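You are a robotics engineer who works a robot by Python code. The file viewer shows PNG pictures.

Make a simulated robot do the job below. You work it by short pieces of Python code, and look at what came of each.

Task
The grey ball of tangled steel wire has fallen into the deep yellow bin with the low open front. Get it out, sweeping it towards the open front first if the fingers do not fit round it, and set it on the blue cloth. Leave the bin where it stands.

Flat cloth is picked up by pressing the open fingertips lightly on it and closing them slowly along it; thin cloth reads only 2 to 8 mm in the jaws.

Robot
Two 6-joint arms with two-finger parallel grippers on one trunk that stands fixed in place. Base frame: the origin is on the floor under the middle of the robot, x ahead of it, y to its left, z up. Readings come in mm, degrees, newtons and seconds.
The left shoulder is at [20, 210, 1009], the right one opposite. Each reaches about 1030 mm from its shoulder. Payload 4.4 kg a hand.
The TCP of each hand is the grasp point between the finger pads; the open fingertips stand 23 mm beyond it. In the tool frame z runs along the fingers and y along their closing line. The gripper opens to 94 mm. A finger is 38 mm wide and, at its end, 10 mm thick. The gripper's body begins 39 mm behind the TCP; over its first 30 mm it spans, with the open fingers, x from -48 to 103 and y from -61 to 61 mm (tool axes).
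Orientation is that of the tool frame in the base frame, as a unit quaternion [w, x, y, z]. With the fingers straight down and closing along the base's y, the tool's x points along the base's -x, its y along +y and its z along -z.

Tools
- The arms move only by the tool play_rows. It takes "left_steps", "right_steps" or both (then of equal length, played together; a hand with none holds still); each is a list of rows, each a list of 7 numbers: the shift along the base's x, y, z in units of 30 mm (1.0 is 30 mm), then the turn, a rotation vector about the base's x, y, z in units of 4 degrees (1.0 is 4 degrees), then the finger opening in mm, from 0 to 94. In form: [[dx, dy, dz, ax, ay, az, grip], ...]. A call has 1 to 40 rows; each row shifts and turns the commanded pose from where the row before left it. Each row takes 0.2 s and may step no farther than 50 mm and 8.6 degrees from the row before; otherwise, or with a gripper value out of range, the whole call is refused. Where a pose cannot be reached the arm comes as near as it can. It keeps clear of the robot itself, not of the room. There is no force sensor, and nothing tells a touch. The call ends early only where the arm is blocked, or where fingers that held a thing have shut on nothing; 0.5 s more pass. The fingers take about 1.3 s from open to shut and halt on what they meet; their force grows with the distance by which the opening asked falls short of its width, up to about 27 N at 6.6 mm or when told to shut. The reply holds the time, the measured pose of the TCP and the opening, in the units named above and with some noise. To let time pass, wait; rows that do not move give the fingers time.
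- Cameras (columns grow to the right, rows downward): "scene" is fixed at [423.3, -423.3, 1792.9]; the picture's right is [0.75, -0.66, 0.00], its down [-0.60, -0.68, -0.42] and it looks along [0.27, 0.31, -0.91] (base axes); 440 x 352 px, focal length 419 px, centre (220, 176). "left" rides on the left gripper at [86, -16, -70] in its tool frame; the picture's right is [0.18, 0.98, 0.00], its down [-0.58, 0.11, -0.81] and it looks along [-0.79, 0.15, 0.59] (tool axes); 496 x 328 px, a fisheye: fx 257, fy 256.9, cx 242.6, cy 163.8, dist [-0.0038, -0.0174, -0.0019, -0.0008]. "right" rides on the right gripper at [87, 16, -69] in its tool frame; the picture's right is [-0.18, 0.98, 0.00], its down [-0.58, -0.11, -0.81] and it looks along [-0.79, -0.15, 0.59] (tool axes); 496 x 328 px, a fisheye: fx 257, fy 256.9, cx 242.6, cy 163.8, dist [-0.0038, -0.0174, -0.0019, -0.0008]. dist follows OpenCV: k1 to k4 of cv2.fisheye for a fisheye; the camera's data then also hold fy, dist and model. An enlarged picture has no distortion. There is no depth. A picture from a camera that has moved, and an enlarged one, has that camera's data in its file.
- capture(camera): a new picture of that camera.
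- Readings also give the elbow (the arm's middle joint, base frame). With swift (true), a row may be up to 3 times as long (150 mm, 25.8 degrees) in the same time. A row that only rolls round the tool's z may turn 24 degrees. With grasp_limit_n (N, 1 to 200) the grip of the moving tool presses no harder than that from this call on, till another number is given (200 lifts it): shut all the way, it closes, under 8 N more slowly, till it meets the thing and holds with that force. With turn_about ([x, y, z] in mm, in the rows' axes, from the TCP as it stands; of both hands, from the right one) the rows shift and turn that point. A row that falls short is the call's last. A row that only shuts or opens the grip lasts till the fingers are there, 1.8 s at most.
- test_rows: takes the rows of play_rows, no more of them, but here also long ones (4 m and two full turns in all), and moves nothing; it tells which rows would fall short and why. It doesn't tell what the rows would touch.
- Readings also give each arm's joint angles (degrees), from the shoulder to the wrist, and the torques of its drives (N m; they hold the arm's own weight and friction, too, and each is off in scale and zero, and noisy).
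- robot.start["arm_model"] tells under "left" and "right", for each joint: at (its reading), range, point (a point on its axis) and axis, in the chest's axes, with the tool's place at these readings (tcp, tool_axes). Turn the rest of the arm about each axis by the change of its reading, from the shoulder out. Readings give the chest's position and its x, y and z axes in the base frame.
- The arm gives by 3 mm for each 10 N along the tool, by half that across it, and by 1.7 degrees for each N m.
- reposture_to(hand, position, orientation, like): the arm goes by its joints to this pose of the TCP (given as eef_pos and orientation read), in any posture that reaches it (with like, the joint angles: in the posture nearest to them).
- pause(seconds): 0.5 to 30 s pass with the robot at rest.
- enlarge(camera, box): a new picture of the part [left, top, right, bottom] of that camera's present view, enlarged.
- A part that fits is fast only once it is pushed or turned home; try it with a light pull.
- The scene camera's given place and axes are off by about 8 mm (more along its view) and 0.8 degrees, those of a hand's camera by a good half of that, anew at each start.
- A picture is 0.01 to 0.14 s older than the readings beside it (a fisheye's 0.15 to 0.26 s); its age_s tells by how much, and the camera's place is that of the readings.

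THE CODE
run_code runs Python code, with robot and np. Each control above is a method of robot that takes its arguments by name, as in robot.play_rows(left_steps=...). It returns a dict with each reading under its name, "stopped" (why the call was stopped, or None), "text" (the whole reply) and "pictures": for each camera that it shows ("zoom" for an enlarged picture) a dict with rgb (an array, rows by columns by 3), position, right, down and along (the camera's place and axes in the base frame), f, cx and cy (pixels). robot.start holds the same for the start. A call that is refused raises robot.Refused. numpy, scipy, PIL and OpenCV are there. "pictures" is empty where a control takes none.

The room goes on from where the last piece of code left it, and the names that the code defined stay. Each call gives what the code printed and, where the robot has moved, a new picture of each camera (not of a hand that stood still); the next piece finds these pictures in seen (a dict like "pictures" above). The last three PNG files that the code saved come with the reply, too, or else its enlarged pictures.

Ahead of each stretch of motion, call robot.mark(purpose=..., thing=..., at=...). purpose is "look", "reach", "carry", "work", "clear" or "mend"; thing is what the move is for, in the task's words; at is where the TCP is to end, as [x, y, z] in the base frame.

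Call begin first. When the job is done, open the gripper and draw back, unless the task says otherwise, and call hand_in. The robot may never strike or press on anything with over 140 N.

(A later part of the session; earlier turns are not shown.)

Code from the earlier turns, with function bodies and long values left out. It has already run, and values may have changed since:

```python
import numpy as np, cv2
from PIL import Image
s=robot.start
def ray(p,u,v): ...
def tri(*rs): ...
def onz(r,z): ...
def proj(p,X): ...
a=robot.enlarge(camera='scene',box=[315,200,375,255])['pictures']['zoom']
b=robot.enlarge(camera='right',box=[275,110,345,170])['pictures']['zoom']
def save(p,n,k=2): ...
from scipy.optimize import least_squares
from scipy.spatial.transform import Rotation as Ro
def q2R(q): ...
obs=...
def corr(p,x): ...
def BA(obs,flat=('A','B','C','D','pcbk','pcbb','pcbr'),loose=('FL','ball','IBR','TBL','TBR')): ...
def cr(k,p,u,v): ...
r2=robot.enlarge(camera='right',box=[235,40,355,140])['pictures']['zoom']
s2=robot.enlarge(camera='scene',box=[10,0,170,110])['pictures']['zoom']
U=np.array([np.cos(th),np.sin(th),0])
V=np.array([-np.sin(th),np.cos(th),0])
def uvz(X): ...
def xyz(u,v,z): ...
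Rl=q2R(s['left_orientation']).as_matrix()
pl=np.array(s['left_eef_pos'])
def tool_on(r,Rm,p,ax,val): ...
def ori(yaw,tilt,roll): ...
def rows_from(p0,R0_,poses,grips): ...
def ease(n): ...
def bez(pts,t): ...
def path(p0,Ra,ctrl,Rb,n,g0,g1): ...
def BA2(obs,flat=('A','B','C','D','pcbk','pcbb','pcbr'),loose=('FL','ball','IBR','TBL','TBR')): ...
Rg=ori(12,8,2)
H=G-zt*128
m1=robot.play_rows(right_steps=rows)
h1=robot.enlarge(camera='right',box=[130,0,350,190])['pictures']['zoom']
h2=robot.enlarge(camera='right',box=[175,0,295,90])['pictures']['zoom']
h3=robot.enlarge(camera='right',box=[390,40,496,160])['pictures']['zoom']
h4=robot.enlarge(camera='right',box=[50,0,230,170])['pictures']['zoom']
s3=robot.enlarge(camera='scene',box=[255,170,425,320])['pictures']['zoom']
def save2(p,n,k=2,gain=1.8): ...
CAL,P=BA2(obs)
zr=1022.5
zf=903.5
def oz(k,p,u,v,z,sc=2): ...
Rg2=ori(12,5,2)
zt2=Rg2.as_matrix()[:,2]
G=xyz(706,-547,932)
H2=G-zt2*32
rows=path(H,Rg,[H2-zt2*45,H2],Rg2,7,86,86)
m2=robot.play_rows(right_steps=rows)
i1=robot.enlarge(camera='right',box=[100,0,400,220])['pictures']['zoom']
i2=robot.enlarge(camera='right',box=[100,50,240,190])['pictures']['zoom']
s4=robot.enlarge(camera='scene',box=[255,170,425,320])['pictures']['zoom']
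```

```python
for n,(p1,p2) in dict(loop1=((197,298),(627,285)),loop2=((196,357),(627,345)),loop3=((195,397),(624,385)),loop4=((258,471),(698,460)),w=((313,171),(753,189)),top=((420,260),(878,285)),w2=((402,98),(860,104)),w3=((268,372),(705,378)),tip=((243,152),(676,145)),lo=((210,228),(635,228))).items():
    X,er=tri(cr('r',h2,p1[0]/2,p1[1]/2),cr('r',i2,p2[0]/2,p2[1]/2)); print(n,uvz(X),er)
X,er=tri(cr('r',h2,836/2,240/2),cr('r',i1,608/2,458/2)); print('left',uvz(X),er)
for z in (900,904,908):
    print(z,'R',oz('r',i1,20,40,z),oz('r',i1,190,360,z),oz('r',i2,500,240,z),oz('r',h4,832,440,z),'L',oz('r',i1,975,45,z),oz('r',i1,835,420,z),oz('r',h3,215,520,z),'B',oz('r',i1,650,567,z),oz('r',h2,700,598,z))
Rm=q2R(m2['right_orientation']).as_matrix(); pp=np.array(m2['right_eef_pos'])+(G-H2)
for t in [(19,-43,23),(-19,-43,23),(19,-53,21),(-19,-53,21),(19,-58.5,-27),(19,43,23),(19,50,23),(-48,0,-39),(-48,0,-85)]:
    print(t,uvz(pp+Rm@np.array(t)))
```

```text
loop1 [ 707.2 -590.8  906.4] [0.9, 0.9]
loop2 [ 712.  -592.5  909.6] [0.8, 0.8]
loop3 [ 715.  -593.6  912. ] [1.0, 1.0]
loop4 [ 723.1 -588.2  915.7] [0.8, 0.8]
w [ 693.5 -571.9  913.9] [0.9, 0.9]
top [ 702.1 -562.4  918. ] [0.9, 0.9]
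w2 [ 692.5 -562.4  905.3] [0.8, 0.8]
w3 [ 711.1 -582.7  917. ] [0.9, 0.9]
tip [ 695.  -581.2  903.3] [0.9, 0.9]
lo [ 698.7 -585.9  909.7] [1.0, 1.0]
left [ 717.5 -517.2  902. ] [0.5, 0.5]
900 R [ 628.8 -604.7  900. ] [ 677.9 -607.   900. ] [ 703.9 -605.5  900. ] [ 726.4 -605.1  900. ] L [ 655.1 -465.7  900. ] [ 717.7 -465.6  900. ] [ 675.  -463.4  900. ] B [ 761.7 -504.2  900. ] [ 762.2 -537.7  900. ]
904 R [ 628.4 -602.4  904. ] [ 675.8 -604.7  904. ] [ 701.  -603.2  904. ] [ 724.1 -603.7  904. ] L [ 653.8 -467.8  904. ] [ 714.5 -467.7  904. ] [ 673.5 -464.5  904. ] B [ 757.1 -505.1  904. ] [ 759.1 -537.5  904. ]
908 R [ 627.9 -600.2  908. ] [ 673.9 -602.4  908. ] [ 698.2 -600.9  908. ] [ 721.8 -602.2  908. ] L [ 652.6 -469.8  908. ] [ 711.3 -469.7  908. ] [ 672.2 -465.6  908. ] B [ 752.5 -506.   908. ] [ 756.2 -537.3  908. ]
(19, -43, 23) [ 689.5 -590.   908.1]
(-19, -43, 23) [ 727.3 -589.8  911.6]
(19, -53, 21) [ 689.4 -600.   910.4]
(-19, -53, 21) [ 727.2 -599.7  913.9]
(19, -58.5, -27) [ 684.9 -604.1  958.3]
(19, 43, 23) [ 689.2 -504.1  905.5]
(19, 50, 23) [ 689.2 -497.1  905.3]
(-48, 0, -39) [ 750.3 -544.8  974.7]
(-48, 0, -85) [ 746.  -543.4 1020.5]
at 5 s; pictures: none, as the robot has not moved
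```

```python
G=xyz(706,-547.8,931.3)
robot.mark(purpose='reach',thing='grey ball of tangled steel wire',at=[float(x) for x in G.round()])
m3=robot.play_rows(right_steps=path(H2,Rg2,[G],Rg2,5,86,86)); print(m3['text']); print(uvz(m3['right_eef_pos']))
j1=robot.enlarge(camera='right',box=[100,0,400,220])['pictures']['zoom']
s5=robot.enlarge(camera='scene',box=[255,170,425,320])['pictures']['zoom']
save2(j1,'a.png',2,2.2);save2(s5,'c.png',2.5,1.5)
```

```text
t: 6.0
left_eef_pos: [604.3, 80.6, 1216.2]
left_orientation: [0.0, 0.001, 1.0, 0.0]
left_opening: 94.1
left_joint angles: [-29.5, 29.2, 0.0, 81.2, -17.6, 80.2, 34.2]
left_joint torques: [-9.56, -23.99, -0.22, -10.98, -0.94, 0.05, 0.0]
left_elbow: [252.2, 219.0, 1417.5]
right_eef_pos: [804.6, -388.5, 930.8]
right_orientation: [0.048, -0.107, 0.993, -0.01]
right_opening: 85.9
right_joint angles: [5.0, 55.3, 0.0, 57.4, -22.9, 61.6, -8.3]
right_joint torques: [-14.81, -56.48, -0.27, -7.35, -1.44, -0.1, -0.38]
right_elbow: [426.9, -324.1, 1214.6]
right joints allow a turn about the tool's z of: [180.0, -160.0]
chest position: [0.7, -0.4, 1008.0]
chest axes: [[1.0, 0.0, 0.0], [0.0, 1.0, 0.0], [0.0, 0.0, 1.0]]
[ 706.2 -547.3  930.8]
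at 6 s; pictures: scene, right, a.png, c.png
```

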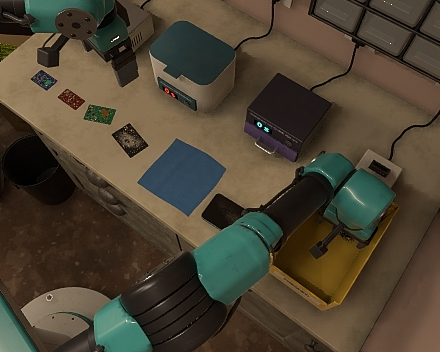

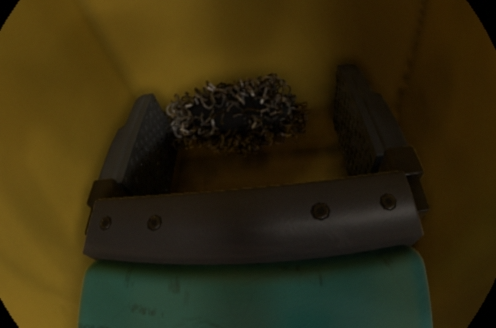

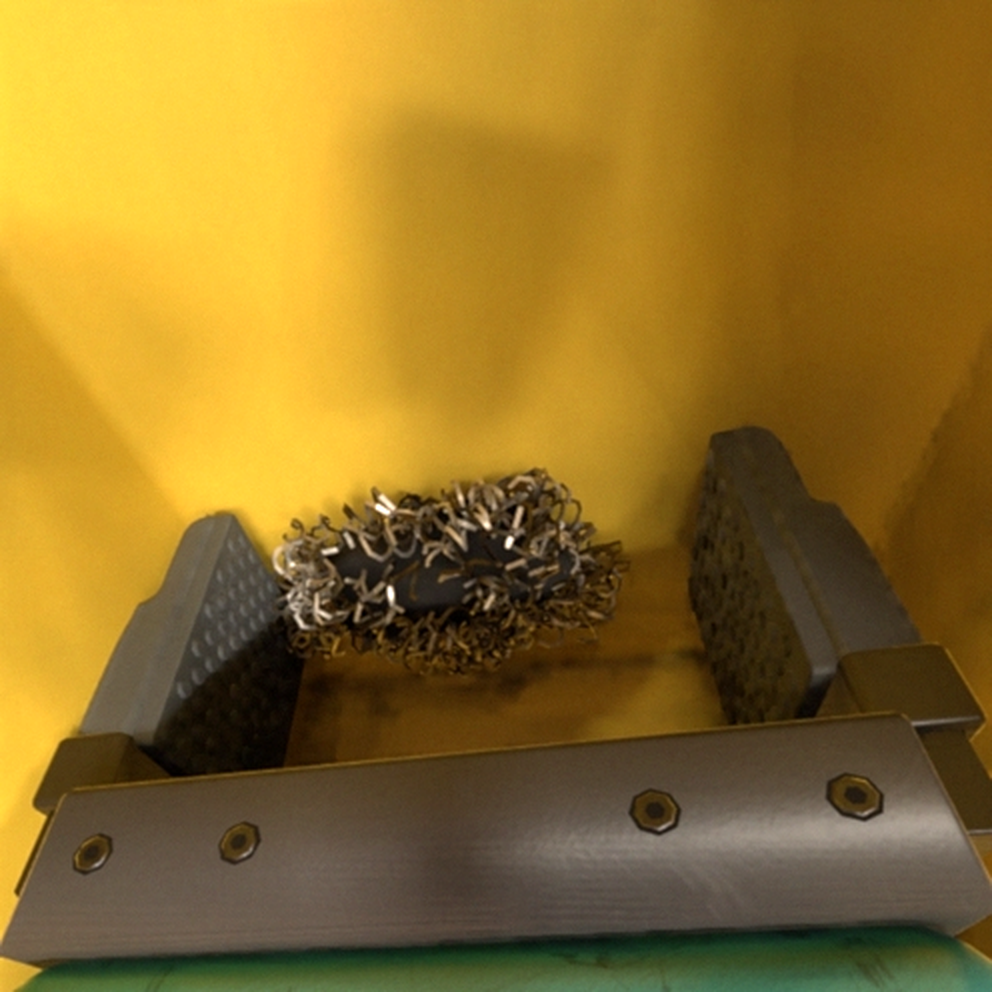

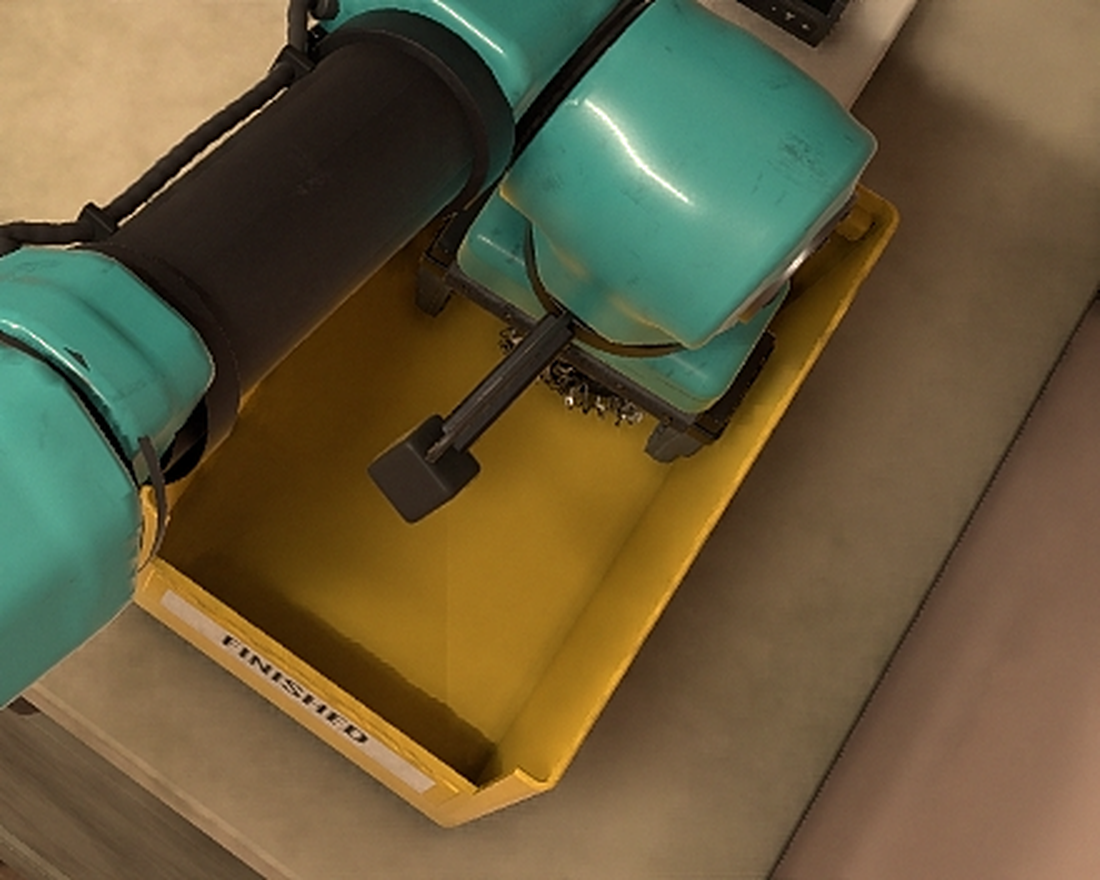

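```python
m4=robot.play_rows(right_steps=[[0,0,0,0,0,0,0]],grasp_limit_n=12); print(m4['text'])
j2=robot.enlarge(camera='right',box=[100,0,400,220])['pictures']['zoom']
save2(j2,'a.png',2,2.2)
```

```text
t: 7.4
left_eef_pos: [604.2, 80.6, 1216.2]
left_orientation: [0.0, 0.001, 1.0, 0.0]
left_opening: 94.1
left_joint angles: [-29.5, 29.2, 0.0, 81.2, -17.6, 80.2, 34.2]
left_joint torques: [-9.85, -23.58, -0.24, -11.04, -0.98, 0.06, 0.04]
left_elbow: [252.2, 219.0, 1417.5]
right_eef_pos: [804.5, -388.5, 930.8]
right_orientation: [0.045, -0.108, 0.993, -0.014]
right_opening: 66.7
right_joint angles: [4.9, 55.4, 0.0, 57.2, -23.3, 62.0, -8.1]
right_joint torques: [-15.25, -55.23, -0.26, -7.38, -1.43, 0.02, -0.4]
right_elbow: [427.7, -322.1, 1215.8]
right joints allow a turn about the tool's z of: [180.0, -160.0]
chest position: [0.7, -0.4, 1008.0]
chest axes: [[1.0, 0.0, 0.0], [0.0, 1.0, 0.0], [0.0, 0.0, 1.0]]
at 7 s; pictures: scene, right, a.png
```

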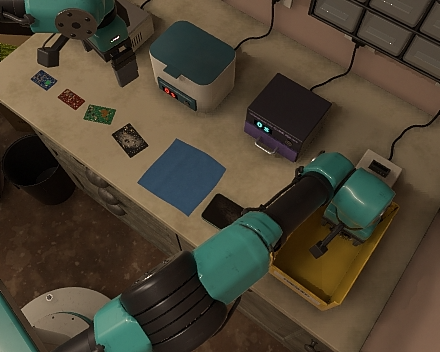

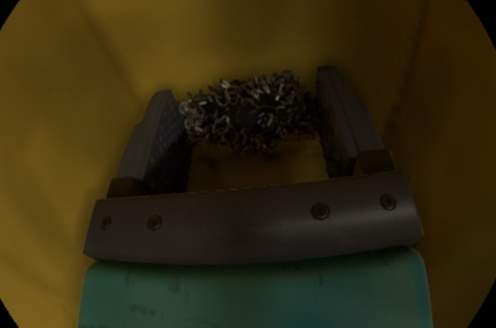

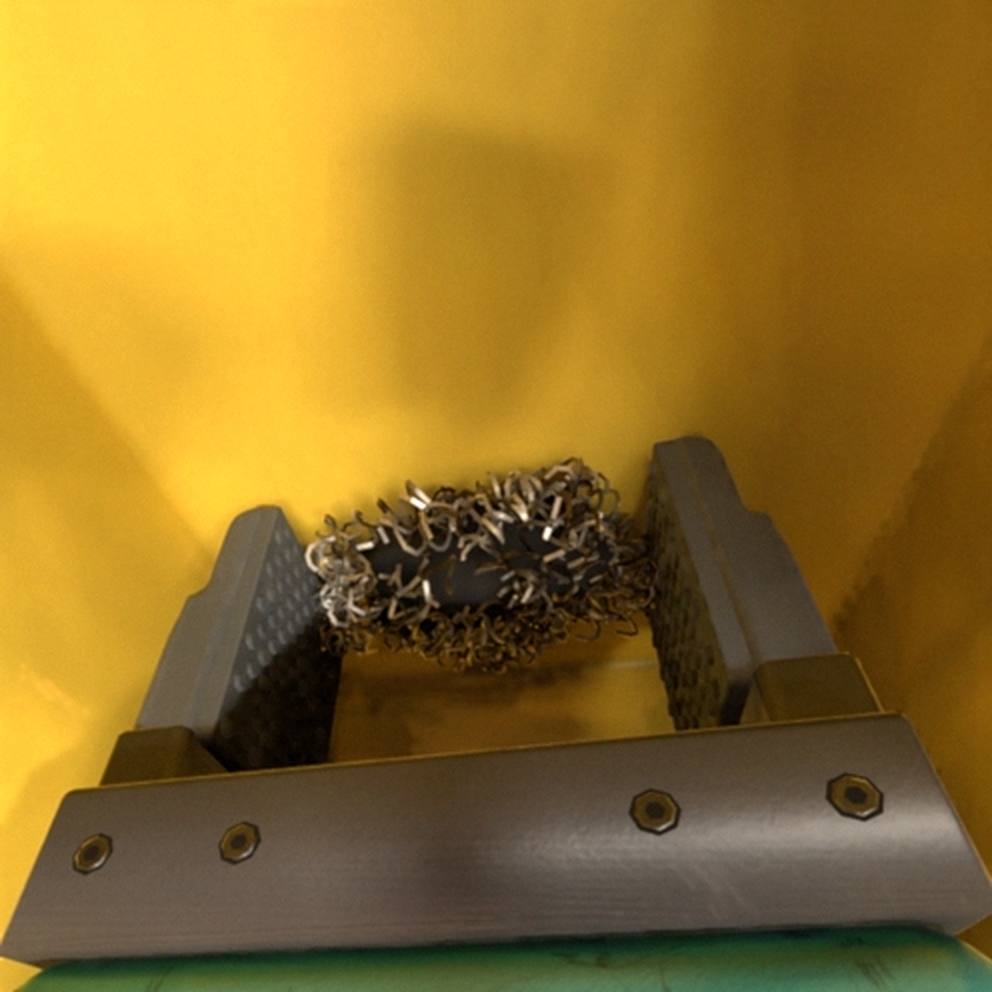

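```python
AM=s['arm_model']; CH=np.array(s['chest position'])
def fk(side,q):
    m=AM[side]; T=np.eye(4); pts=[]
    for i in range(7):
        p=np.array(m['point'][i]); ax=np.array(m['axis'][i])
        pts.append((T@np.r_[p,1])[:3]+CH)
        Ri=Ro.from_rotvec(ax*np.radians(q[i]-m['at'][i])).as_matrix()
        Ti=np.eye(4);Ti[:3,:3]=Ri;Ti[:3,3]=p-Ri@p; T=T@Ti
        if i==4: ax4=T[:3,:3]@ax
    return (T@np.r_[m['tcp'],1])[:3]+CH, T[:3,:3]@np.array(m['tool_axes']).T, pts, ax4
def ik(side,p,Rt,q0):
    def r(q):
        pp,RR,_,_=fk(side,q); return np.r_[pp-p,300*Ro.from_matrix(RR@Rt.as_matrix().T).as_rotvec(),q[2]]
    return least_squares(r,q0).x
def segd(a,b,X):
    t=np.clip((X-a)@(b-a)/((b-a)@(b-a)),0,1); return np.linalg.norm(X-(a+t[:,None]*(b-a)),axis=1).min()
Lp=np.array([pl+Rl@np.array(t) for t in [(x,y,z) for x in(-19,19) for y in(-57,57) for z in (23,-30,-65)]+[(x,y,-52) for x in(70,110) for y in(-35,3)]+[(-48,0,-39)]])
def clear(p,Rt):
    q=ik('right',p,Rt,m4['right_joint angles']); _,_,pts,ax4=fk('right',q)
    end=pts[4]+ax4*((pts[5]-pts[4])@ax4)
    return q.round(),end.round(),round(segd(pts[4],end,Lp)-55),round(segd(end,pts[5],Lp)-60)
print(clear(G,Rg2))
Cc=(P['A']+P['B']+P['C']+P['D'])/4; print(Cc)
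for yaw,tilt in [(12,5),(30,5),(30,12),(45,12)]:
  for p in [(624,-62,931),(624,-62,970),(630,-120,990),(640,-180,1030),(680,-260,1085)]:
    print(yaw,tilt,p,clear(np.array(p,float),ori(yaw,tilt,2)))
```

```text
(array([  5.,  55.,  -0.,  57., -23.,  62.,  -8.]), array([ 783., -316., 1106.]), 295, 325)
[625.98576769 -54.43007027 901.56269694]
12 5 (624, -62, 931) (array([-22.,  43.,   0., 106., -35.,  40.,  38.]), array([ 554.,  -14., 1102.]), 43, 44)
12 5 (624, -62, 970) (array([-23.,  40.,  -0., 104., -31.,  44.,  35.]), array([ 556.,  -11., 1141.]), 14, 9)
12 5 (630, -120, 990) (array([-19.,  36.,   0., 104., -31.,  46.,  29.]), array([ 567.,  -64., 1161.]), 40, 35)
12 5 (640, -180, 1030) (array([-15.,  32.,  -0., 100., -28.,  51.,  21.]), array([ 585., -118., 1202.]), 87, 82)
12 5 (680, -260, 1085) (array([ -9.,  32.,  -0.,  87., -25.,  61.,   9.]), array([ 639., -191., 1258.]), 161, 156)
30 5 (624, -62, 931) (array([-22.,  43.,   0., 106., -33.,  39.,  18.]), array([ 555.,  -17., 1103.]), 43, 43)
30 5 (624, -62, 970) (array([-23.,  40.,   0., 104., -30.,  43.,  15.]), array([ 558.,  -15., 1142.]), 14, 10)
30 5 (630, -120, 990) (array([-19.,  36.,  -0., 104., -29.,  45.,   9.]), array([ 569.,  -68., 1163.]), 43, 38)
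30 5 (640, -180, 1030) (array([-15.,  32.,  -0., 100., -26.,  50.,   1.]), array([ 587., -122., 1204.]), 91, 86)
30 5 (680, -260, 1085) (array([ -9.,  32.,   0.,  87., -23.,  61., -11.]), array([ 640., -196., 1260.]), 165, 160)
30 12 (624, -62, 931) (array([-21.,  41.,   0., 111., -41.,  29.,  25.]), array([ 532.,  -34., 1096.]), 68, 63)
30 12 (624, -62, 970) (array([-22.,  38.,  -0., 109., -35.,  34.,  20.]), array([ 536.,  -30., 1136.]), 38, 32)
30 12 (630, -120, 990) (array([-18.,  34.,  -0., 108., -32.,  36.,  12.]), array([ 548.,  -81., 1158.]), 61, 56)
30 12 (640, -180, 1030) (array([-14.,  30.,   0., 104., -27.,  41.,   2.]), array([ 568., -133., 1200.]), 103, 98)
30 12 (680, -260, 1085) (array([ -8.,  30.,  -0.,  91., -22.,  52., -12.]), array([ 622., -206., 1259.]), 175, 170)
45 12 (624, -62, 931) (array([-21.,  41.,  -0., 109., -33.,  29.,   3.]), array([ 542.,  -36., 1101.]), 61, 58)
45 12 (624, -62, 970) (array([-22.,  38.,  -0., 107., -29.,  34.,  -1.]), array([ 545.,  -33., 1141.]), 32, 27)
45 12 (630, -120, 990) (array([-18.,  34.,   0., 106., -26.,  36.,  -9.]), array([ 558.,  -85., 1163.]), 61, 56)
45 12 (640, -180, 1030) (array([-14.,  30.,   0., 102., -22.,  43., -18.]), array([ 577., -139., 1205.]), 109, 104)
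45 12 (680, -260, 1085) (array([ -8.,  30.,  -0.,  88., -17.,  54., -30.]), array([ 630., -214., 1263.]), 183, 178)
at 7 s; pictures: none, as the robot has not moved
```

```python
PL=xyz(601,-192,929.5); Rp=ori(16,6,0.5)
robot.mark(purpose='carry',thing='grey ball of tangled steel wire',at=[float(x) for x in PL.round()])
UP=xyz(672,-528,1075); Ru=ori(12,5,1)
m5=robot.play_rows(right_steps=path(G,Rg2,[xyz(698,-535,1005),UP],Ru,9,0,0)); print(m5['text'])
j3=robot.enlarge(camera='right',box=[100,0,400,220])['pictures']['zoom']
save2(j3,'a.png',2,1.6)
```

```text
t: 9.2
left_eef_pos: [604.2, 80.6, 1216.2]
left_orientation: [0.0, 0.001, 1.0, 0.0]
left_opening: 94.1
left_joint angles: [-29.5, 29.2, 0.0, 81.2, -17.6, 80.2, 34.2]
left_joint torques: [-9.22, -23.92, -0.71, -11.04, -1.04, 0.1, 0.03]
left_elbow: [252.2, 219.0, 1417.5]
right_eef_pos: [772.7, -375.7, 1061.7]
right_orientation: [0.044, -0.108, 0.993, -0.006]
right_opening: 51.1
right_joint angles: [0.9, 45.4, 0.0, 59.1, -21.2, 71.0, -8.0]
right_joint torques: [-14.6, -50.3, -0.39, -8.16, -1.47, 0.02, -0.43]
right_elbow: [383.8, -319.0, 1290.7]
right joints allow a turn about the tool's z of: [180.0, -160.0]
chest position: [0.7, -0.4, 1008.0]
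chest axes: [[1.0, 0.0, 0.0], [0.0, 1.0, 0.0], [0.0, 0.0, 1.0]]
stopped in row 8 (right hand): the held thing left the tool; the commanded pose is now the measured one
at 10 s; pictures: scene, right, a.png
```

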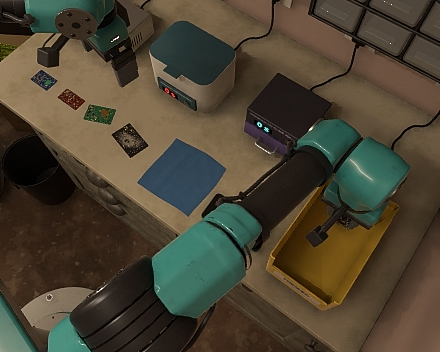

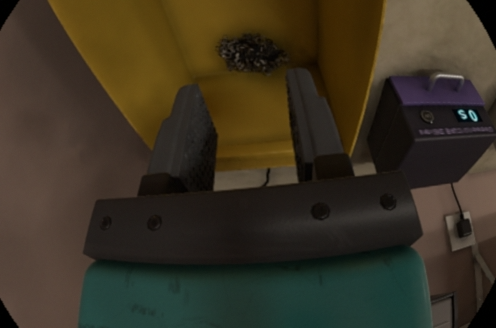

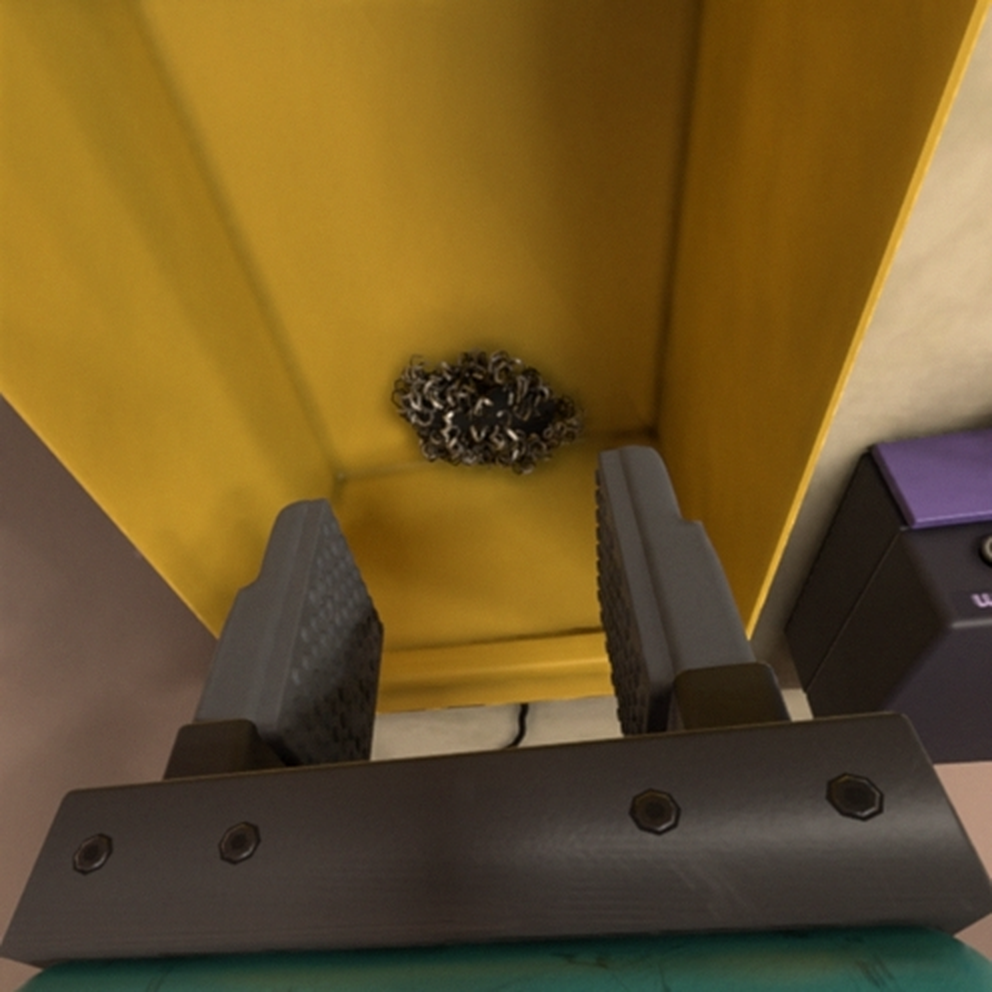

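```python
n1=robot.enlarge(camera='right',box=[200,10,305,100])['pictures']['zoom']
s6=robot.enlarge(camera='scene',box=[255,170,425,320])['pictures']['zoom']
s7=robot.enlarge(camera='scene',box=[315,195,375,250])['pictures']['zoom']
save2(n1,'a.png',2,2);save2(s6,'b.png',2.5,1.5);save2(s7,'c.png',2,1.6)
def tr(*a_):
    X,er=tri(*[cr('r',p,u/2,v/2) for p,u,v in a_]); return uvz(X),er
print('w',tr((h2,313,171),(i2,753,189),(j1,338,541)))
print('top',tr((h2,420,260),(i2,878,285),(j1,391,597),(b,403,558)))
print('w2',tr((h2,402,98),(i2,860,104),(j1,384,505),(b,381,445)))
print('lo',tr((h2,210,228),(i2,635,228),(j1,277,555),(b,228,535)))
print('left',tr((h2,836,240),(i1,608,458),(j1,628,562),(b,715,470)))
print('tip',tr((h2,243,152),(i2,676,145),(j1,293,521),(b,250,483)))
print('tip2',tr((h2,386,62),(i2,842,63),(j1,375,489),(b,362,430)))
```

```text
w (array([ 691. , -570.9,  918.3]), [1.1, 0.9, 0.6])
top (array([ 694.4, -559.9,  930.1]), [1.8, 1.6, 1.7, 1.2])
w2 (array([ 685.9, -559.7,  917.1]), [1.6, 1.1, 1.6, 1.8])
lo (array([ 692.6, -582.4,  919.4]), [1.8, 1.2, 1.3, 0.9])
left (array([ 710.5, -517.9,  913.6]), [0.9, 2.0, 1.7, 2.2])
tip (array([ 688.1, -577.6,  915.5]), [1.8, 1.3, 1.5, 0.8])
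tip2 (array([ 683.4, -560.9,  915.6]), [1.5, 1.3, 1.4, 1.0])
at 12 s; pictures: a.png, b.png, c.png
```

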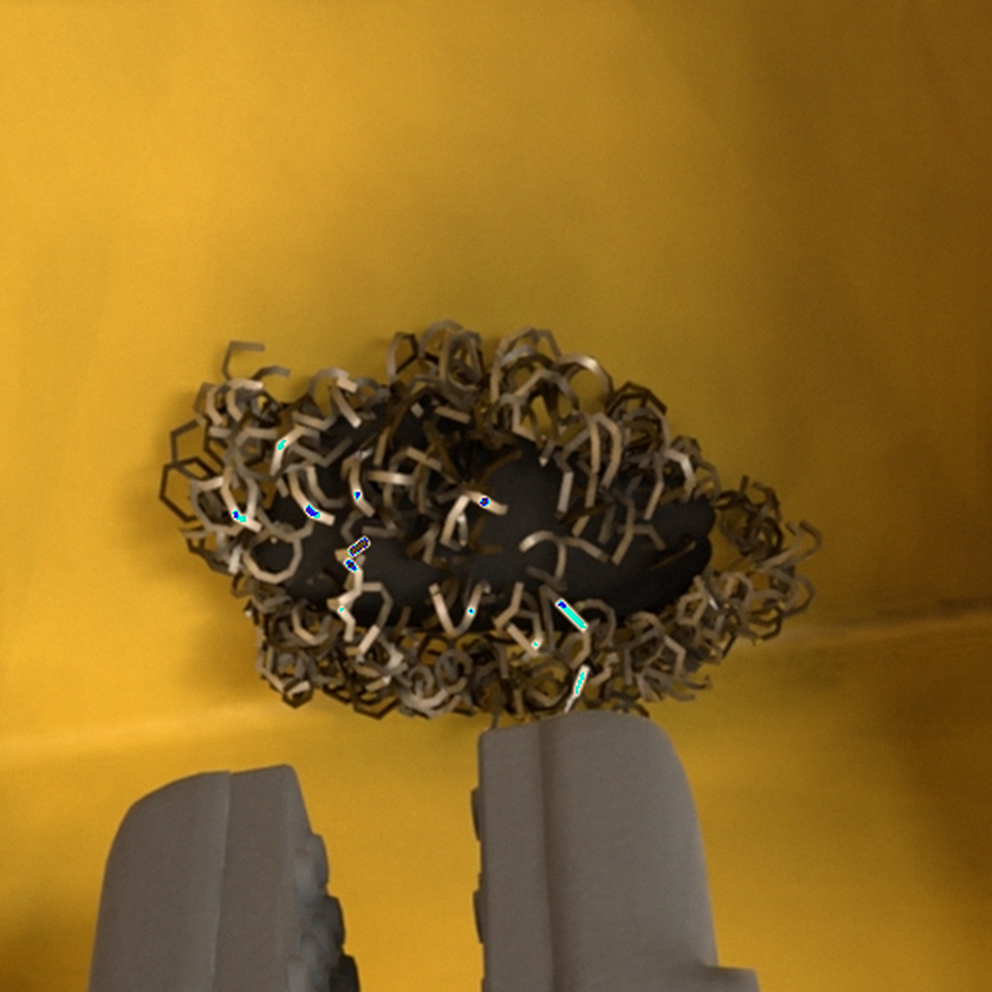

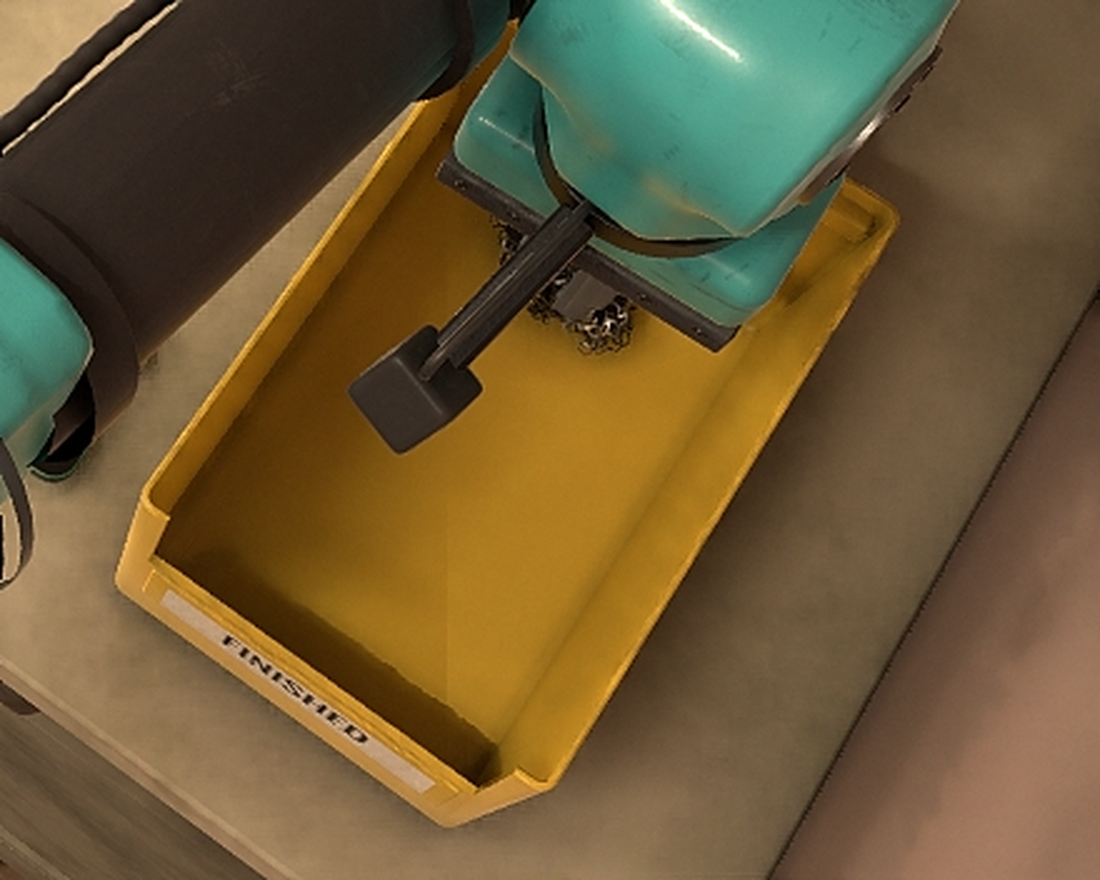

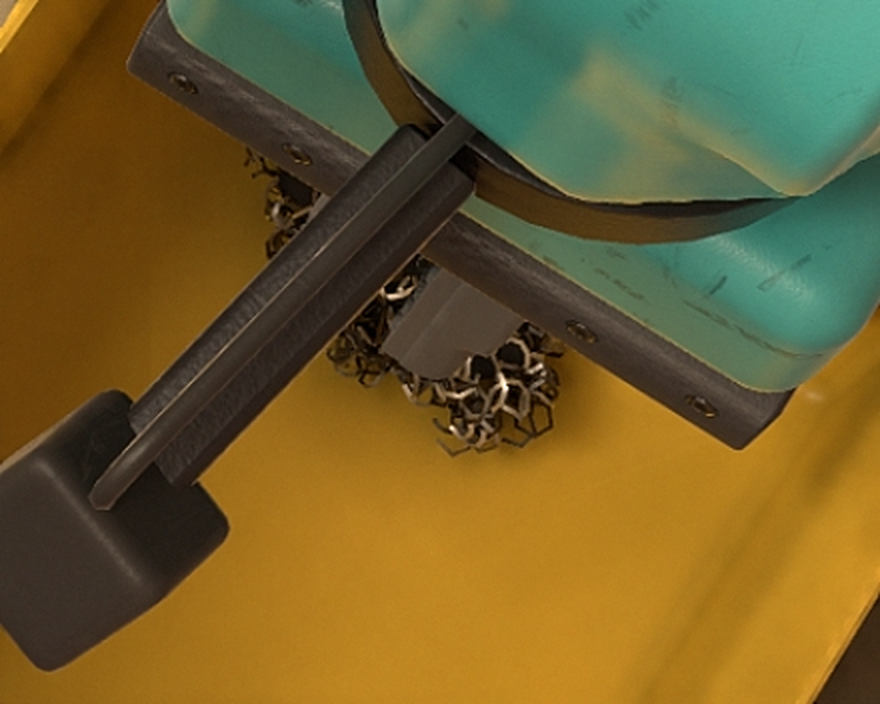

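```python
def save2(p,n,k=2,gain=1.8):
    im=Image.fromarray(np.clip(np.array(p['rgb']).astype(float)*gain,0,255).astype(np.uint8)); im.resize((int(im.width*k),int(im.height*k)),Image.LANCZOS).save(n)
print(m4['pictures'].keys(),m5['pictures'].keys())
if 'right' in m4['pictures']:
    save2(m4['pictures']['right'],'a.png',2.5,2.2); save2(m5['pictures']['right'],'b.png',2.5,1.8)
for nm,p,m in [('h2',h2,m1),('i2',i2,m2),('j1',j1,m3),('j2',j2,m4),('n1',n1,m5),('b',b,s)]:
    Rm=q2R(m['right_orientation']).as_matrix(); print(nm,(Rm.T@(p['position']-np.array(m['right_eef_pos']))).round(1),(Rm.T@p['along']).round(3))
def o_(k,p,u,v): return (k,p,u/2,v/2)
obs['w']=[o_('r',h2,313,171),o_('r',i2,753,189),o_('s',a,475,487)]
obs['top']=[o_('r',h2,420,260),o_('r',i2,878,285),o_('r',b,403,558)]
obs['w2']=[o_('r',h2,402,98),o_('r',i2,860,104),o_('r',b,381,445),o_('s',a,410,483)]
obs['lo']=[o_('r',h2,210,228),o_('r',i2,635,228),o_('r',b,228,535),o_('s',a,560,528)]
obs['tip']=[o_('r',h2,243,152),o_('r',i2,676,145),o_('r',b,250,483),o_('s',a,514,538)]
obs['left']=[o_('r',h2,836,240),o_('r',i1,608,458),o_('r',b,715,470)]
CAL,P=BA2(obs)
```

```text
dict_keys([]) dict_keys([])
h2 [ 86.6  16.7 -69.5] [-0.793 -0.146  0.591]
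i2 [ 87.2  15.5 -68.3] [-0.791 -0.151  0.593]
j1 [ 86.7  16.3 -68.7] [-0.792 -0.149  0.592]
j2 [ 87.2  17.6 -70.1] [-0.791 -0.15   0.593]
n1 [ 87.6  16.8 -68. ] [-0.793 -0.149  0.591]
b [ 86.6  17.8 -67.9] [-0.793 -0.148  0.591]
0.16 0.49 0.29 0.23 1.04 0.17 0.25 0.17 0.08 0.24 0.59 0.21 cost 49.00886993954083 z 900.6075072731992 1.4472036629703218 [ 18.27239207  47.98837628  22.65558946 -29.34770369]
[[-6.2  -0.02  0.06  0.09  0.23  0.27]
 [-3.11  8.38 -0.23  0.19 -0.58 -0.  ]
 [ 1.72 -1.83 11.5   0.15 -0.49 -0.17]]
A [679.4  32.4 900.9] [ 671.3 -109.5  900.9] [1.1 0.9 1.5]
B [ 715.2 -110.6  900.4] [ 676.6 -256.9  900.4] [1.1 0.8 1.5]
C [ 572.3 -143.2  900.2] [ 530.1 -259.1  900.2] [1.  0.8 1.5]
D [5.362e+02 5.000e-01 9.009e+02] [ 524.5 -111.   900.9] [1.  0.9 1.6]
TBL [ 842.8 -292.4 1024.3] [ 763.6 -461.2 1024.3] [2.5 1.8 3. ]
TBR [ 873.4 -437.  1022.9] [ 763.5 -609.  1022.9] [2.7 1.6 2.5]
IBR [ 865.5 -430.8  904.3] [ 757.  -601.3  904.3] [4.  1.2 4.8]
FL [ 619.8 -340.7  901.5] [ 535.4 -462.1  901.5] [2.  1.8 2.9]
ball [ 807.7 -395.2  913.1] [ 707.9 -554.5  913.1] [3.5 1.2 5. ]
uv0 [ 825.5 -100.6  966.8] [ 786.6 -270.   966.8] [1.3 1.1 1.5]
uvc [821.2 -62.8 994.3] [ 790.1 -232.2  994.3] [1.2 1.2 1.4]
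uvb [945.9 -35.4 992.4] [ 917.8 -231.3  992.4] [2.1 1.5 2. ]
go [754.4  80.3 920.9] [754.6 -78.3 920.9] [1.2 1.1 1.7]
us0 [742.8 144.  921.8] [756.5 -13.5 921.8] [1.3 1.3 1.8]
pcbk [590.4 103.2 900.7] [598.9 -21.8 900.7] [1.1 1.  1.7]
pcbb [529.6 397.2 900.6] [600.6 278.4 900.6] [1.2 2.1 1.8]
pcbr [550.4 300.  900.7] [600.7 179.  900.7] [1.2 1.7 1.8]
lab1 [ 617.2 -360.7  961.8] [ 528.8 -481.1  961.8] [1.5 0.8 2.9]
lab2 [ 639.9 -462.7  959.8] [ 529.8 -585.6  959.8] [1.8 0.7 3.1]
TFRin [ 643.2 -473.7 1024.2] [ 530.6 -597.1 1024.2] [1.7 0.7 2.4]
w [ 792.6 -413.9  920.8] [ 689.3 -569.6  920.8] [2.3 0.7 3.8]
top [ 798.2 -403.5  925.6] [ 696.9 -560.6  925.6] [2.  0.5 2.5]
w2 [ 788.9 -405.1  913.2] [ 687.5 -560.3  913.2] [1.6 0.5 2.3]
lo [ 800.7 -426.7  915.7] [ 694.5 -583.8  915.7] [1.6 0.5 2.1]
tip [ 795.6 -422.8  910.8] [ 690.3 -579.   910.8] [1.6 0.5 2.2]
left [ 802.6 -358.8  912.2] [ 710.5 -517.8  912.2] [2.1 0.7 2.7]
at 12 s; pictures: none, as the robot has not moved
```

```python
def outline(p,z,box,thr=None):
    im=np.array(p['rgb']).astype(float); x0,y0,x1,y1=box
    sub=cv2.GaussianBlur(im,(3,3),0)[y0:y1,x0:x1]
    m=((sub[...,2]+2)/(sub[...,0]+2)>0.42).astype(np.uint8)
    m=cv2.morphologyEx(m,cv2.MORPH_CLOSE,np.ones((5,5),np.uint8))
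    cs,_=cv2.findContours(m,cv2.RETR_EXTERNAL,cv2.CHAIN_APPROX_NONE); cc=max(cs,key=cv2.contourArea)[:,0]+[x0,y0]
    pts=np.array([uvz(onz(cr('r',p,u+.5,v+.5),z))[:2] for u,v in cc],np.float32)
    (cu,cv_),(w1,w2),an=cv2.fitEllipse(pts)
    return pts,(round(cu,1),round(cv_,1),round(w1,1),round(w2,1),round((an+90)%180,1))
pts,el=outline(j3,915,(185,165,297,245)); print(el,pts.min(0),pts.max(0))
print([oz('r',n1,u,v,914) for u,v in [(160,485),(228,345),(445,322),(820,535),(810,600),(710,690),(430,718),(270,690),(490,525)]])
print('floor corners',oz('r',j3,341,477,904),oz('r',j3,657,430,903),'back',oz('r',n1,100,735,903),oz('r',n1,900,620,903),'R',oz('r',j3,140,20,903),'L',oz('r',j3,697,20,903))
print('rim',oz('r',j3,0,398,1023),oz('r',j3,217,640,1023),oz('r',j3,992,8,1023),oz('r',j3,752,635,1023),oz('r',j3,500,705,1023))
for y in (-10,-20,-30):
    print('dark',y,[tool_on(cr('s',s2,u/2.5,v/2.5),Rl,pl,1,y) for u,v in [(826,175),(800,62),(745,5)]])
Rm5=q2R(m5['right_orientation']).as_matrix(); p5=np.array(m5['right_eef_pos'])
Rm3=q2R(m3['right_orientation']).as_matrix(); p3=np.array(m3['right_eef_pos'])
for z in(-65,-80,-95):
    print('cam',z,[tool_on(cr('s',s6,u/2.5,v/2.5),Rm5,p5,2,z) for u,v in [(347,390),(400,453),(483,390),(432,324)]])
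print('rail',[tool_on(cr('s',s6,u/2.5,v/2.5),Rm5,p5,2,-41) for u,v in [(436,177),(719,352)]])
print('body',[tool_on(cr('s',s6,u/2.5,v/2.5),Rm5,p5,2,-75) for u,v in [(455,140),(770,305),(835,195)]])
```

```text
(732.5, -535.2, 43.9, 64.3, 67.0) [ 708.1 -565.7] [ 761.9 -499.5]
[array([ 719.3, -568.7,  914. ]), array([ 705.5, -557.3,  914. ]), array([ 707.2, -534.6,  914. ]), array([ 738.6, -496.9,  914. ]), array([ 746.8, -498.2,  914. ]), array([ 757.1, -510.4,  914. ]), array([ 755.1, -544.6,  914. ]), array([ 747.6, -563.1,  914. ]), array([ 730.7, -533.5,  914. ])]
floor corners [ 758.  -604.4  904. ] [ 759.6 -467.   903. ] back [ 758.6 -589.2  903. ] [ 759.8 -486.5  903. ] R [ 615.1 -605.3  903. ] L [ 641.2 -466.6  903. ]
rim [ 639.4 -613.5 1023. ] [ 716.9 -613.5 1023. ] [ 618.3 -458.6 1023. ] [ 741.3 -460.2 1023. ] [ 768.7 -536.6 1023. ]
dark -10 [array([-49.4, -10. , -43.2]), array([-50.2, -10. , -78.1]), array([ -40.6,  -10. , -100.6])]
dark -20 [array([-44.6, -20. , -54.1]), array([-45.4, -20. , -88.2]), array([ -36. ,  -20. , -110.3])]
dark -30 [array([-39.8, -30. , -65. ]), array([-40.6, -30. , -98.4]), array([ -31.4,  -30. , -120. ])]
cam -65 [array([104.4,  33.2, -65. ]), array([111.3,  11.7, -65. ]), array([ 82.6,   2. , -65. ]), array([ 74.3,  23.6, -65. ])]
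cam -80 [array([108.4,  32.8, -80. ]), array([115.2,  11.8, -80. ]), array([ 87.1,   2.3, -80. ]), array([ 78.9,  23.4, -80. ])]
cam -95 [array([112.5,  32.5, -95. ]), array([119.1,  11.9, -95. ]), array([ 91.6,   2.7, -95. ]), array([ 83.6,  23.3, -95. ])]
rail [array([ 26.8,  46.3, -41. ]), array([ 26.7, -48.5, -41. ])]
body [array([ 26.6,  46.3, -75. ]), array([ 19.3, -50.4, -75. ]), array([-19.6, -49.9, -75. ])]
at 12 s; pictures: none, as the robot has not moved
```

```python
Rs=ori(15,20,0); zs=Rs.as_matrix()[:,2]; SW=xyz(725,-534,932.6)
q=ik('right',SW,Rs,m4['right_joint angles']); _,_,pts_,ax4=fk('right',q); end=pts_[4]+ax4*((pts_[5]-pts_[4])@ax4)
print(q.round(),uvz(pts_[4]),uvz(end),uvz(pts_[5]),uvz(pts_[6]))
Rc=q2R(m5['right_orientation'])
rows=path(p5,Rc,[SW-zs*100,SW],Rs,11,90,90)
def hull(op): return np.array([(x,y*(op/2+10),23) for x in(-19,19) for y in(-1,1)]+[(x,y*(op/2+15.5),z) for x in(-21,21) for y in(-1,1) for z in(-27,-40)]+[(x,y,z) for x in(-27,27) for y in(-50,50) for z in(-39,-90)]+[(-48,y,z) for y in(-20,20) for z in(-39,-85)]+[(x,y,z) for x,y in[(108,33),(115,12),(87,2),(79,23)] for z in(-55,-95)],float)
def check(p,Rc,rows,op=None):
    p=np.array(p,float)
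    for r in rows:
        p=p+30*np.array(r[:3]); Rc=Ro.from_rotvec(np.radians(4*np.array(r[3:6])))*Rc
        X=p+Rc.apply(hull(op or r[6])); u,v,z=X@U,X@V,X[:,2]; m=z<1026
        if not m.any(): print('free'); continue
        h=(z[m]-903)/120
        back=np.where(z[m]>1000,756,760+6*h)
        print(uvz(p),'R %.1f L %.1f B %.1f F %.1f floor %.1f'%((v[m]+605+6*h).min(),(-466.5+5*h-v[m]).min(),(back-u[m]).min(),(u[m]-538).min(),z.min()-903))
check(p5,Rc,rows)
print(robot.test_rows(right_steps=rows)['text'])
```

```text
[  5.  52.   0.  65. -18.  43. -13.] [ 452.9 -440.7 1218.6] [ 675.7 -467.7 1104.3] [ 664.5 -537.2 1098.9] [ 688.4 -535.9 1033.1]
free
free
[ 683.2 -530.6 1046.9] R 24.7 L 14.3 B 51.7 F 128.7 floor 117.7
[ 687.5 -531.9 1035.3] R 22.8 L 14.9 B 44.9 F 133.5 floor 105.7
[ 693.  -533.  1020.4] R 21.0 L 15.2 B 38.4 F 139.5 floor 90.5
[ 699.4 -533.8 1002.8] R 16.1 L 12.5 B 39.1 F 132.8 floor 72.6
[ 706.4 -534.2  983.8] R 14.5 L 11.3 B 30.3 F 42.5 floor 53.2
[ 713.2 -534.3  965. ] R 13.1 L 10.7 B 7.7 F 36.8 floor 34.2
[ 719.2 -534.2  948.5] R 12.2 L 10.0 B 2.9 F 41.4 floor 17.6
[ 723.4 -534.1  936.9] R 11.6 L 9.4 B 7.8 F 44.7 floor 5.9
[ 725.  -534.   932.6] R 11.5 L 9.1 B 6.4 F 46.0 floor 1.5
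every row is in reach
at 12 s; pictures: scene, right
```

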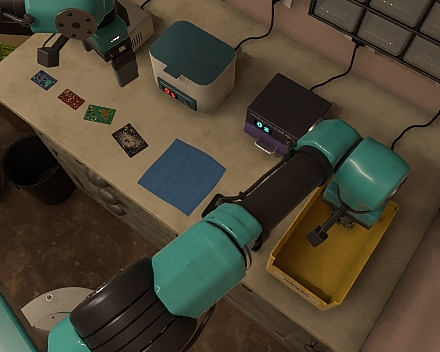

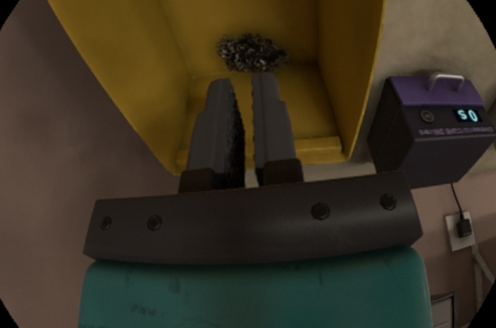

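```python
rows=path(p5,Rc,[SW-zs*100-8*U,SW],Rs,11,90,90)
robot.mark(purpose='mend',thing='grey ball of tangled steel wire',at=[float(x) for x in SW.round()])
m6=robot.play_rows(right_steps=rows,grasp_limit_n=200); print(m6['text']); print(uvz(m6['right_eef_pos']))
k2=robot.enlarge(camera='right',box=[100,0,400,220])['pictures']['zoom']
s8=robot.enlarge(camera='scene',box=[255,170,425,320])['pictures']['zoom']
save2(k2,'a.png',2,2.2);save2(s8,'c.png',2.5,1.5)
```

```text
t: 14.1
left_eef_pos: [604.2, 80.6, 1216.2]
left_orientation: [0.0, 0.001, 1.0, 0.0]
left_opening: 94.1
left_joint angles: [-29.5, 29.2, 0.0, 81.2, -17.6, 80.2, 34.2]
left_joint torques: [-9.39, -23.63, -0.49, -11.13, -0.96, 0.07, -0.05]
left_elbow: [252.2, 219.0, 1417.5]
right_eef_pos: [819.1, -373.4, 932.1]
right_orientation: [0.173, -0.126, 0.977, 0.021]
right_opening: 90.8
right_joint angles: [5.3, 51.6, 0.0, 65.6, -17.9, 43.0, -12.5]
right_joint torques: [-14.5, -53.02, -0.43, -6.92, -1.14, -0.3, -0.39]
right_elbow: [409.1, -331.4, 1240.4]
right joints allow a turn about the tool's z of: [180.0, -160.0]
chest position: [0.6, -0.4, 1008.0]
chest axes: [[1.0, 0.0, 0.0001], [0.0, 1.0, 0.0], [-0.0001, 0.0, 1.0]]
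[ 723.6 -535.5  932.1]
at 14 s; pictures: scene, right, a.png, c.png
```

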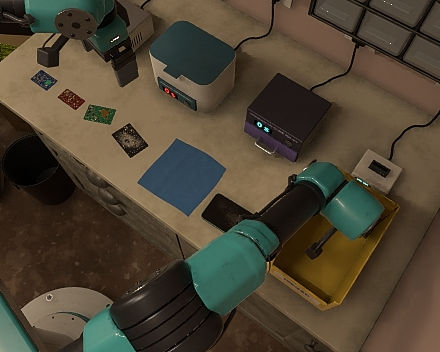

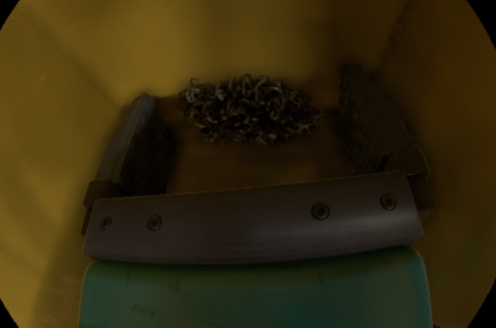

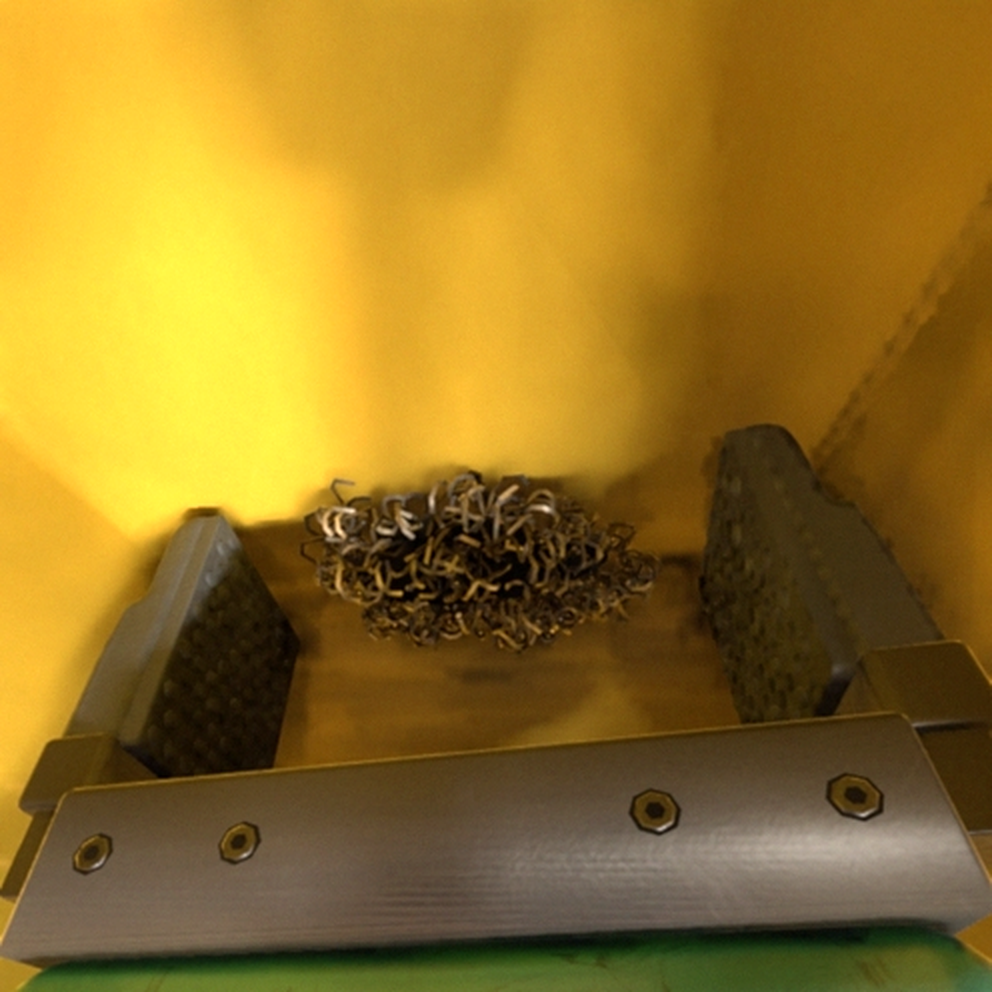

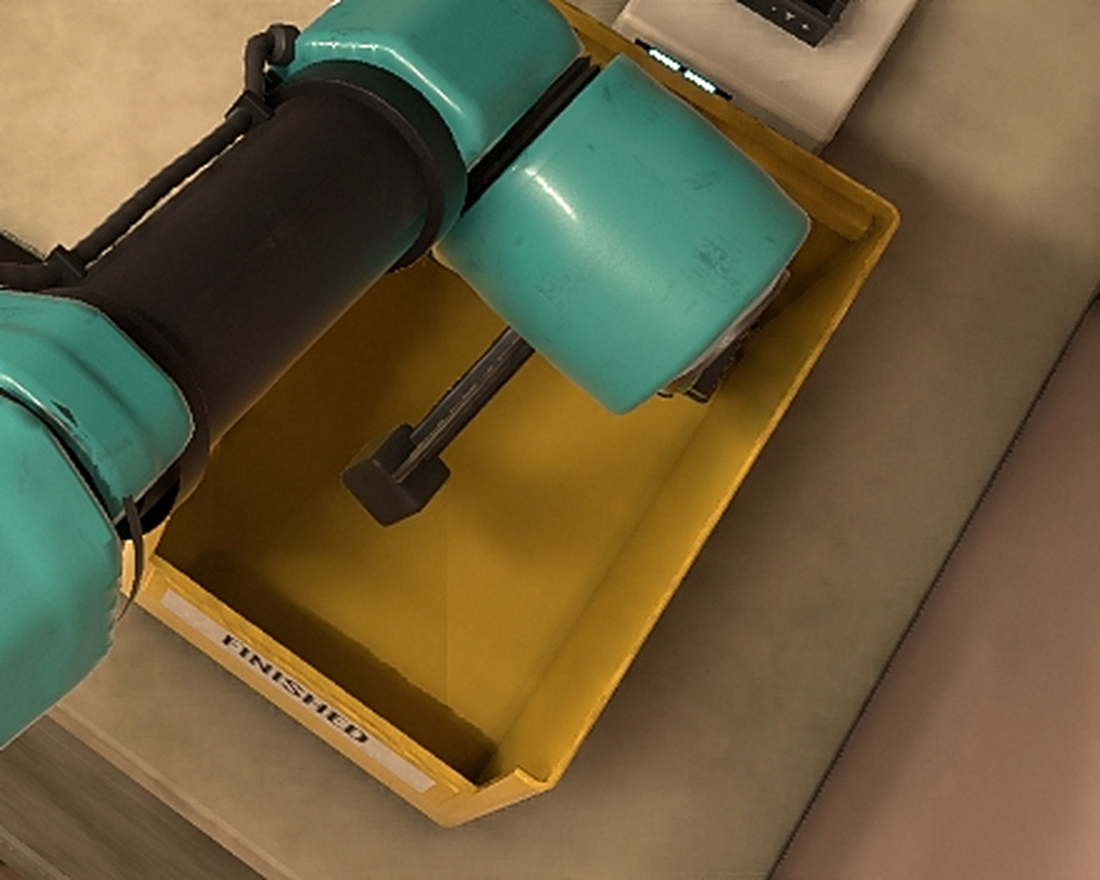

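```python
p6=np.array(m6['right_eef_pos']); R6=q2R(m6['right_orientation'])
SE=xyz(681,-535,931.6); Re=ori(-4,14,0)
rows=path(p6,R6,[SE],Re,6,0,0); check(p6,R6,rows,op=90)
robot.mark(purpose='work',thing='grey ball of tangled steel wire',at=[float(x) for x in SE.round()])
m7=robot.play_rows(right_steps=[[0,0,0,0,0,0,0]],grasp_limit_n=4); print(m7['t'],m7['right_opening'],m7['stopped'])
k3=robot.enlarge(camera='right',box=[100,0,400,220])['pictures']['zoom']
save2(k3,'a.png',2,2.6)
```

```text
[ 720.4 -535.5  932.1] R 10.8 L 10.8 B 11.1 F 42.0 floor 1.0
[ 712.5 -535.4  932. ] R 11.7 L 9.4 B 17.7 F 35.9 floor 1.1
[ 702.3 -535.3  931.8] R 11.2 L 7.5 B 25.2 F 28.8 floor 1.1
[ 692.  -535.1  931.7] R 10.9 L 6.0 B 33.0 F 22.6 floor 1.3
[ 684.2 -535.   931.6] R 11.0 L 5.0 B 39.2 F 18.5 floor 1.6
[ 681.  -535.   931.6] R 11.0 L 4.7 B 41.3 F 17.0 floor 1.7
16.2 62.5 None
at 16 s; pictures: scene, right, a.png
```

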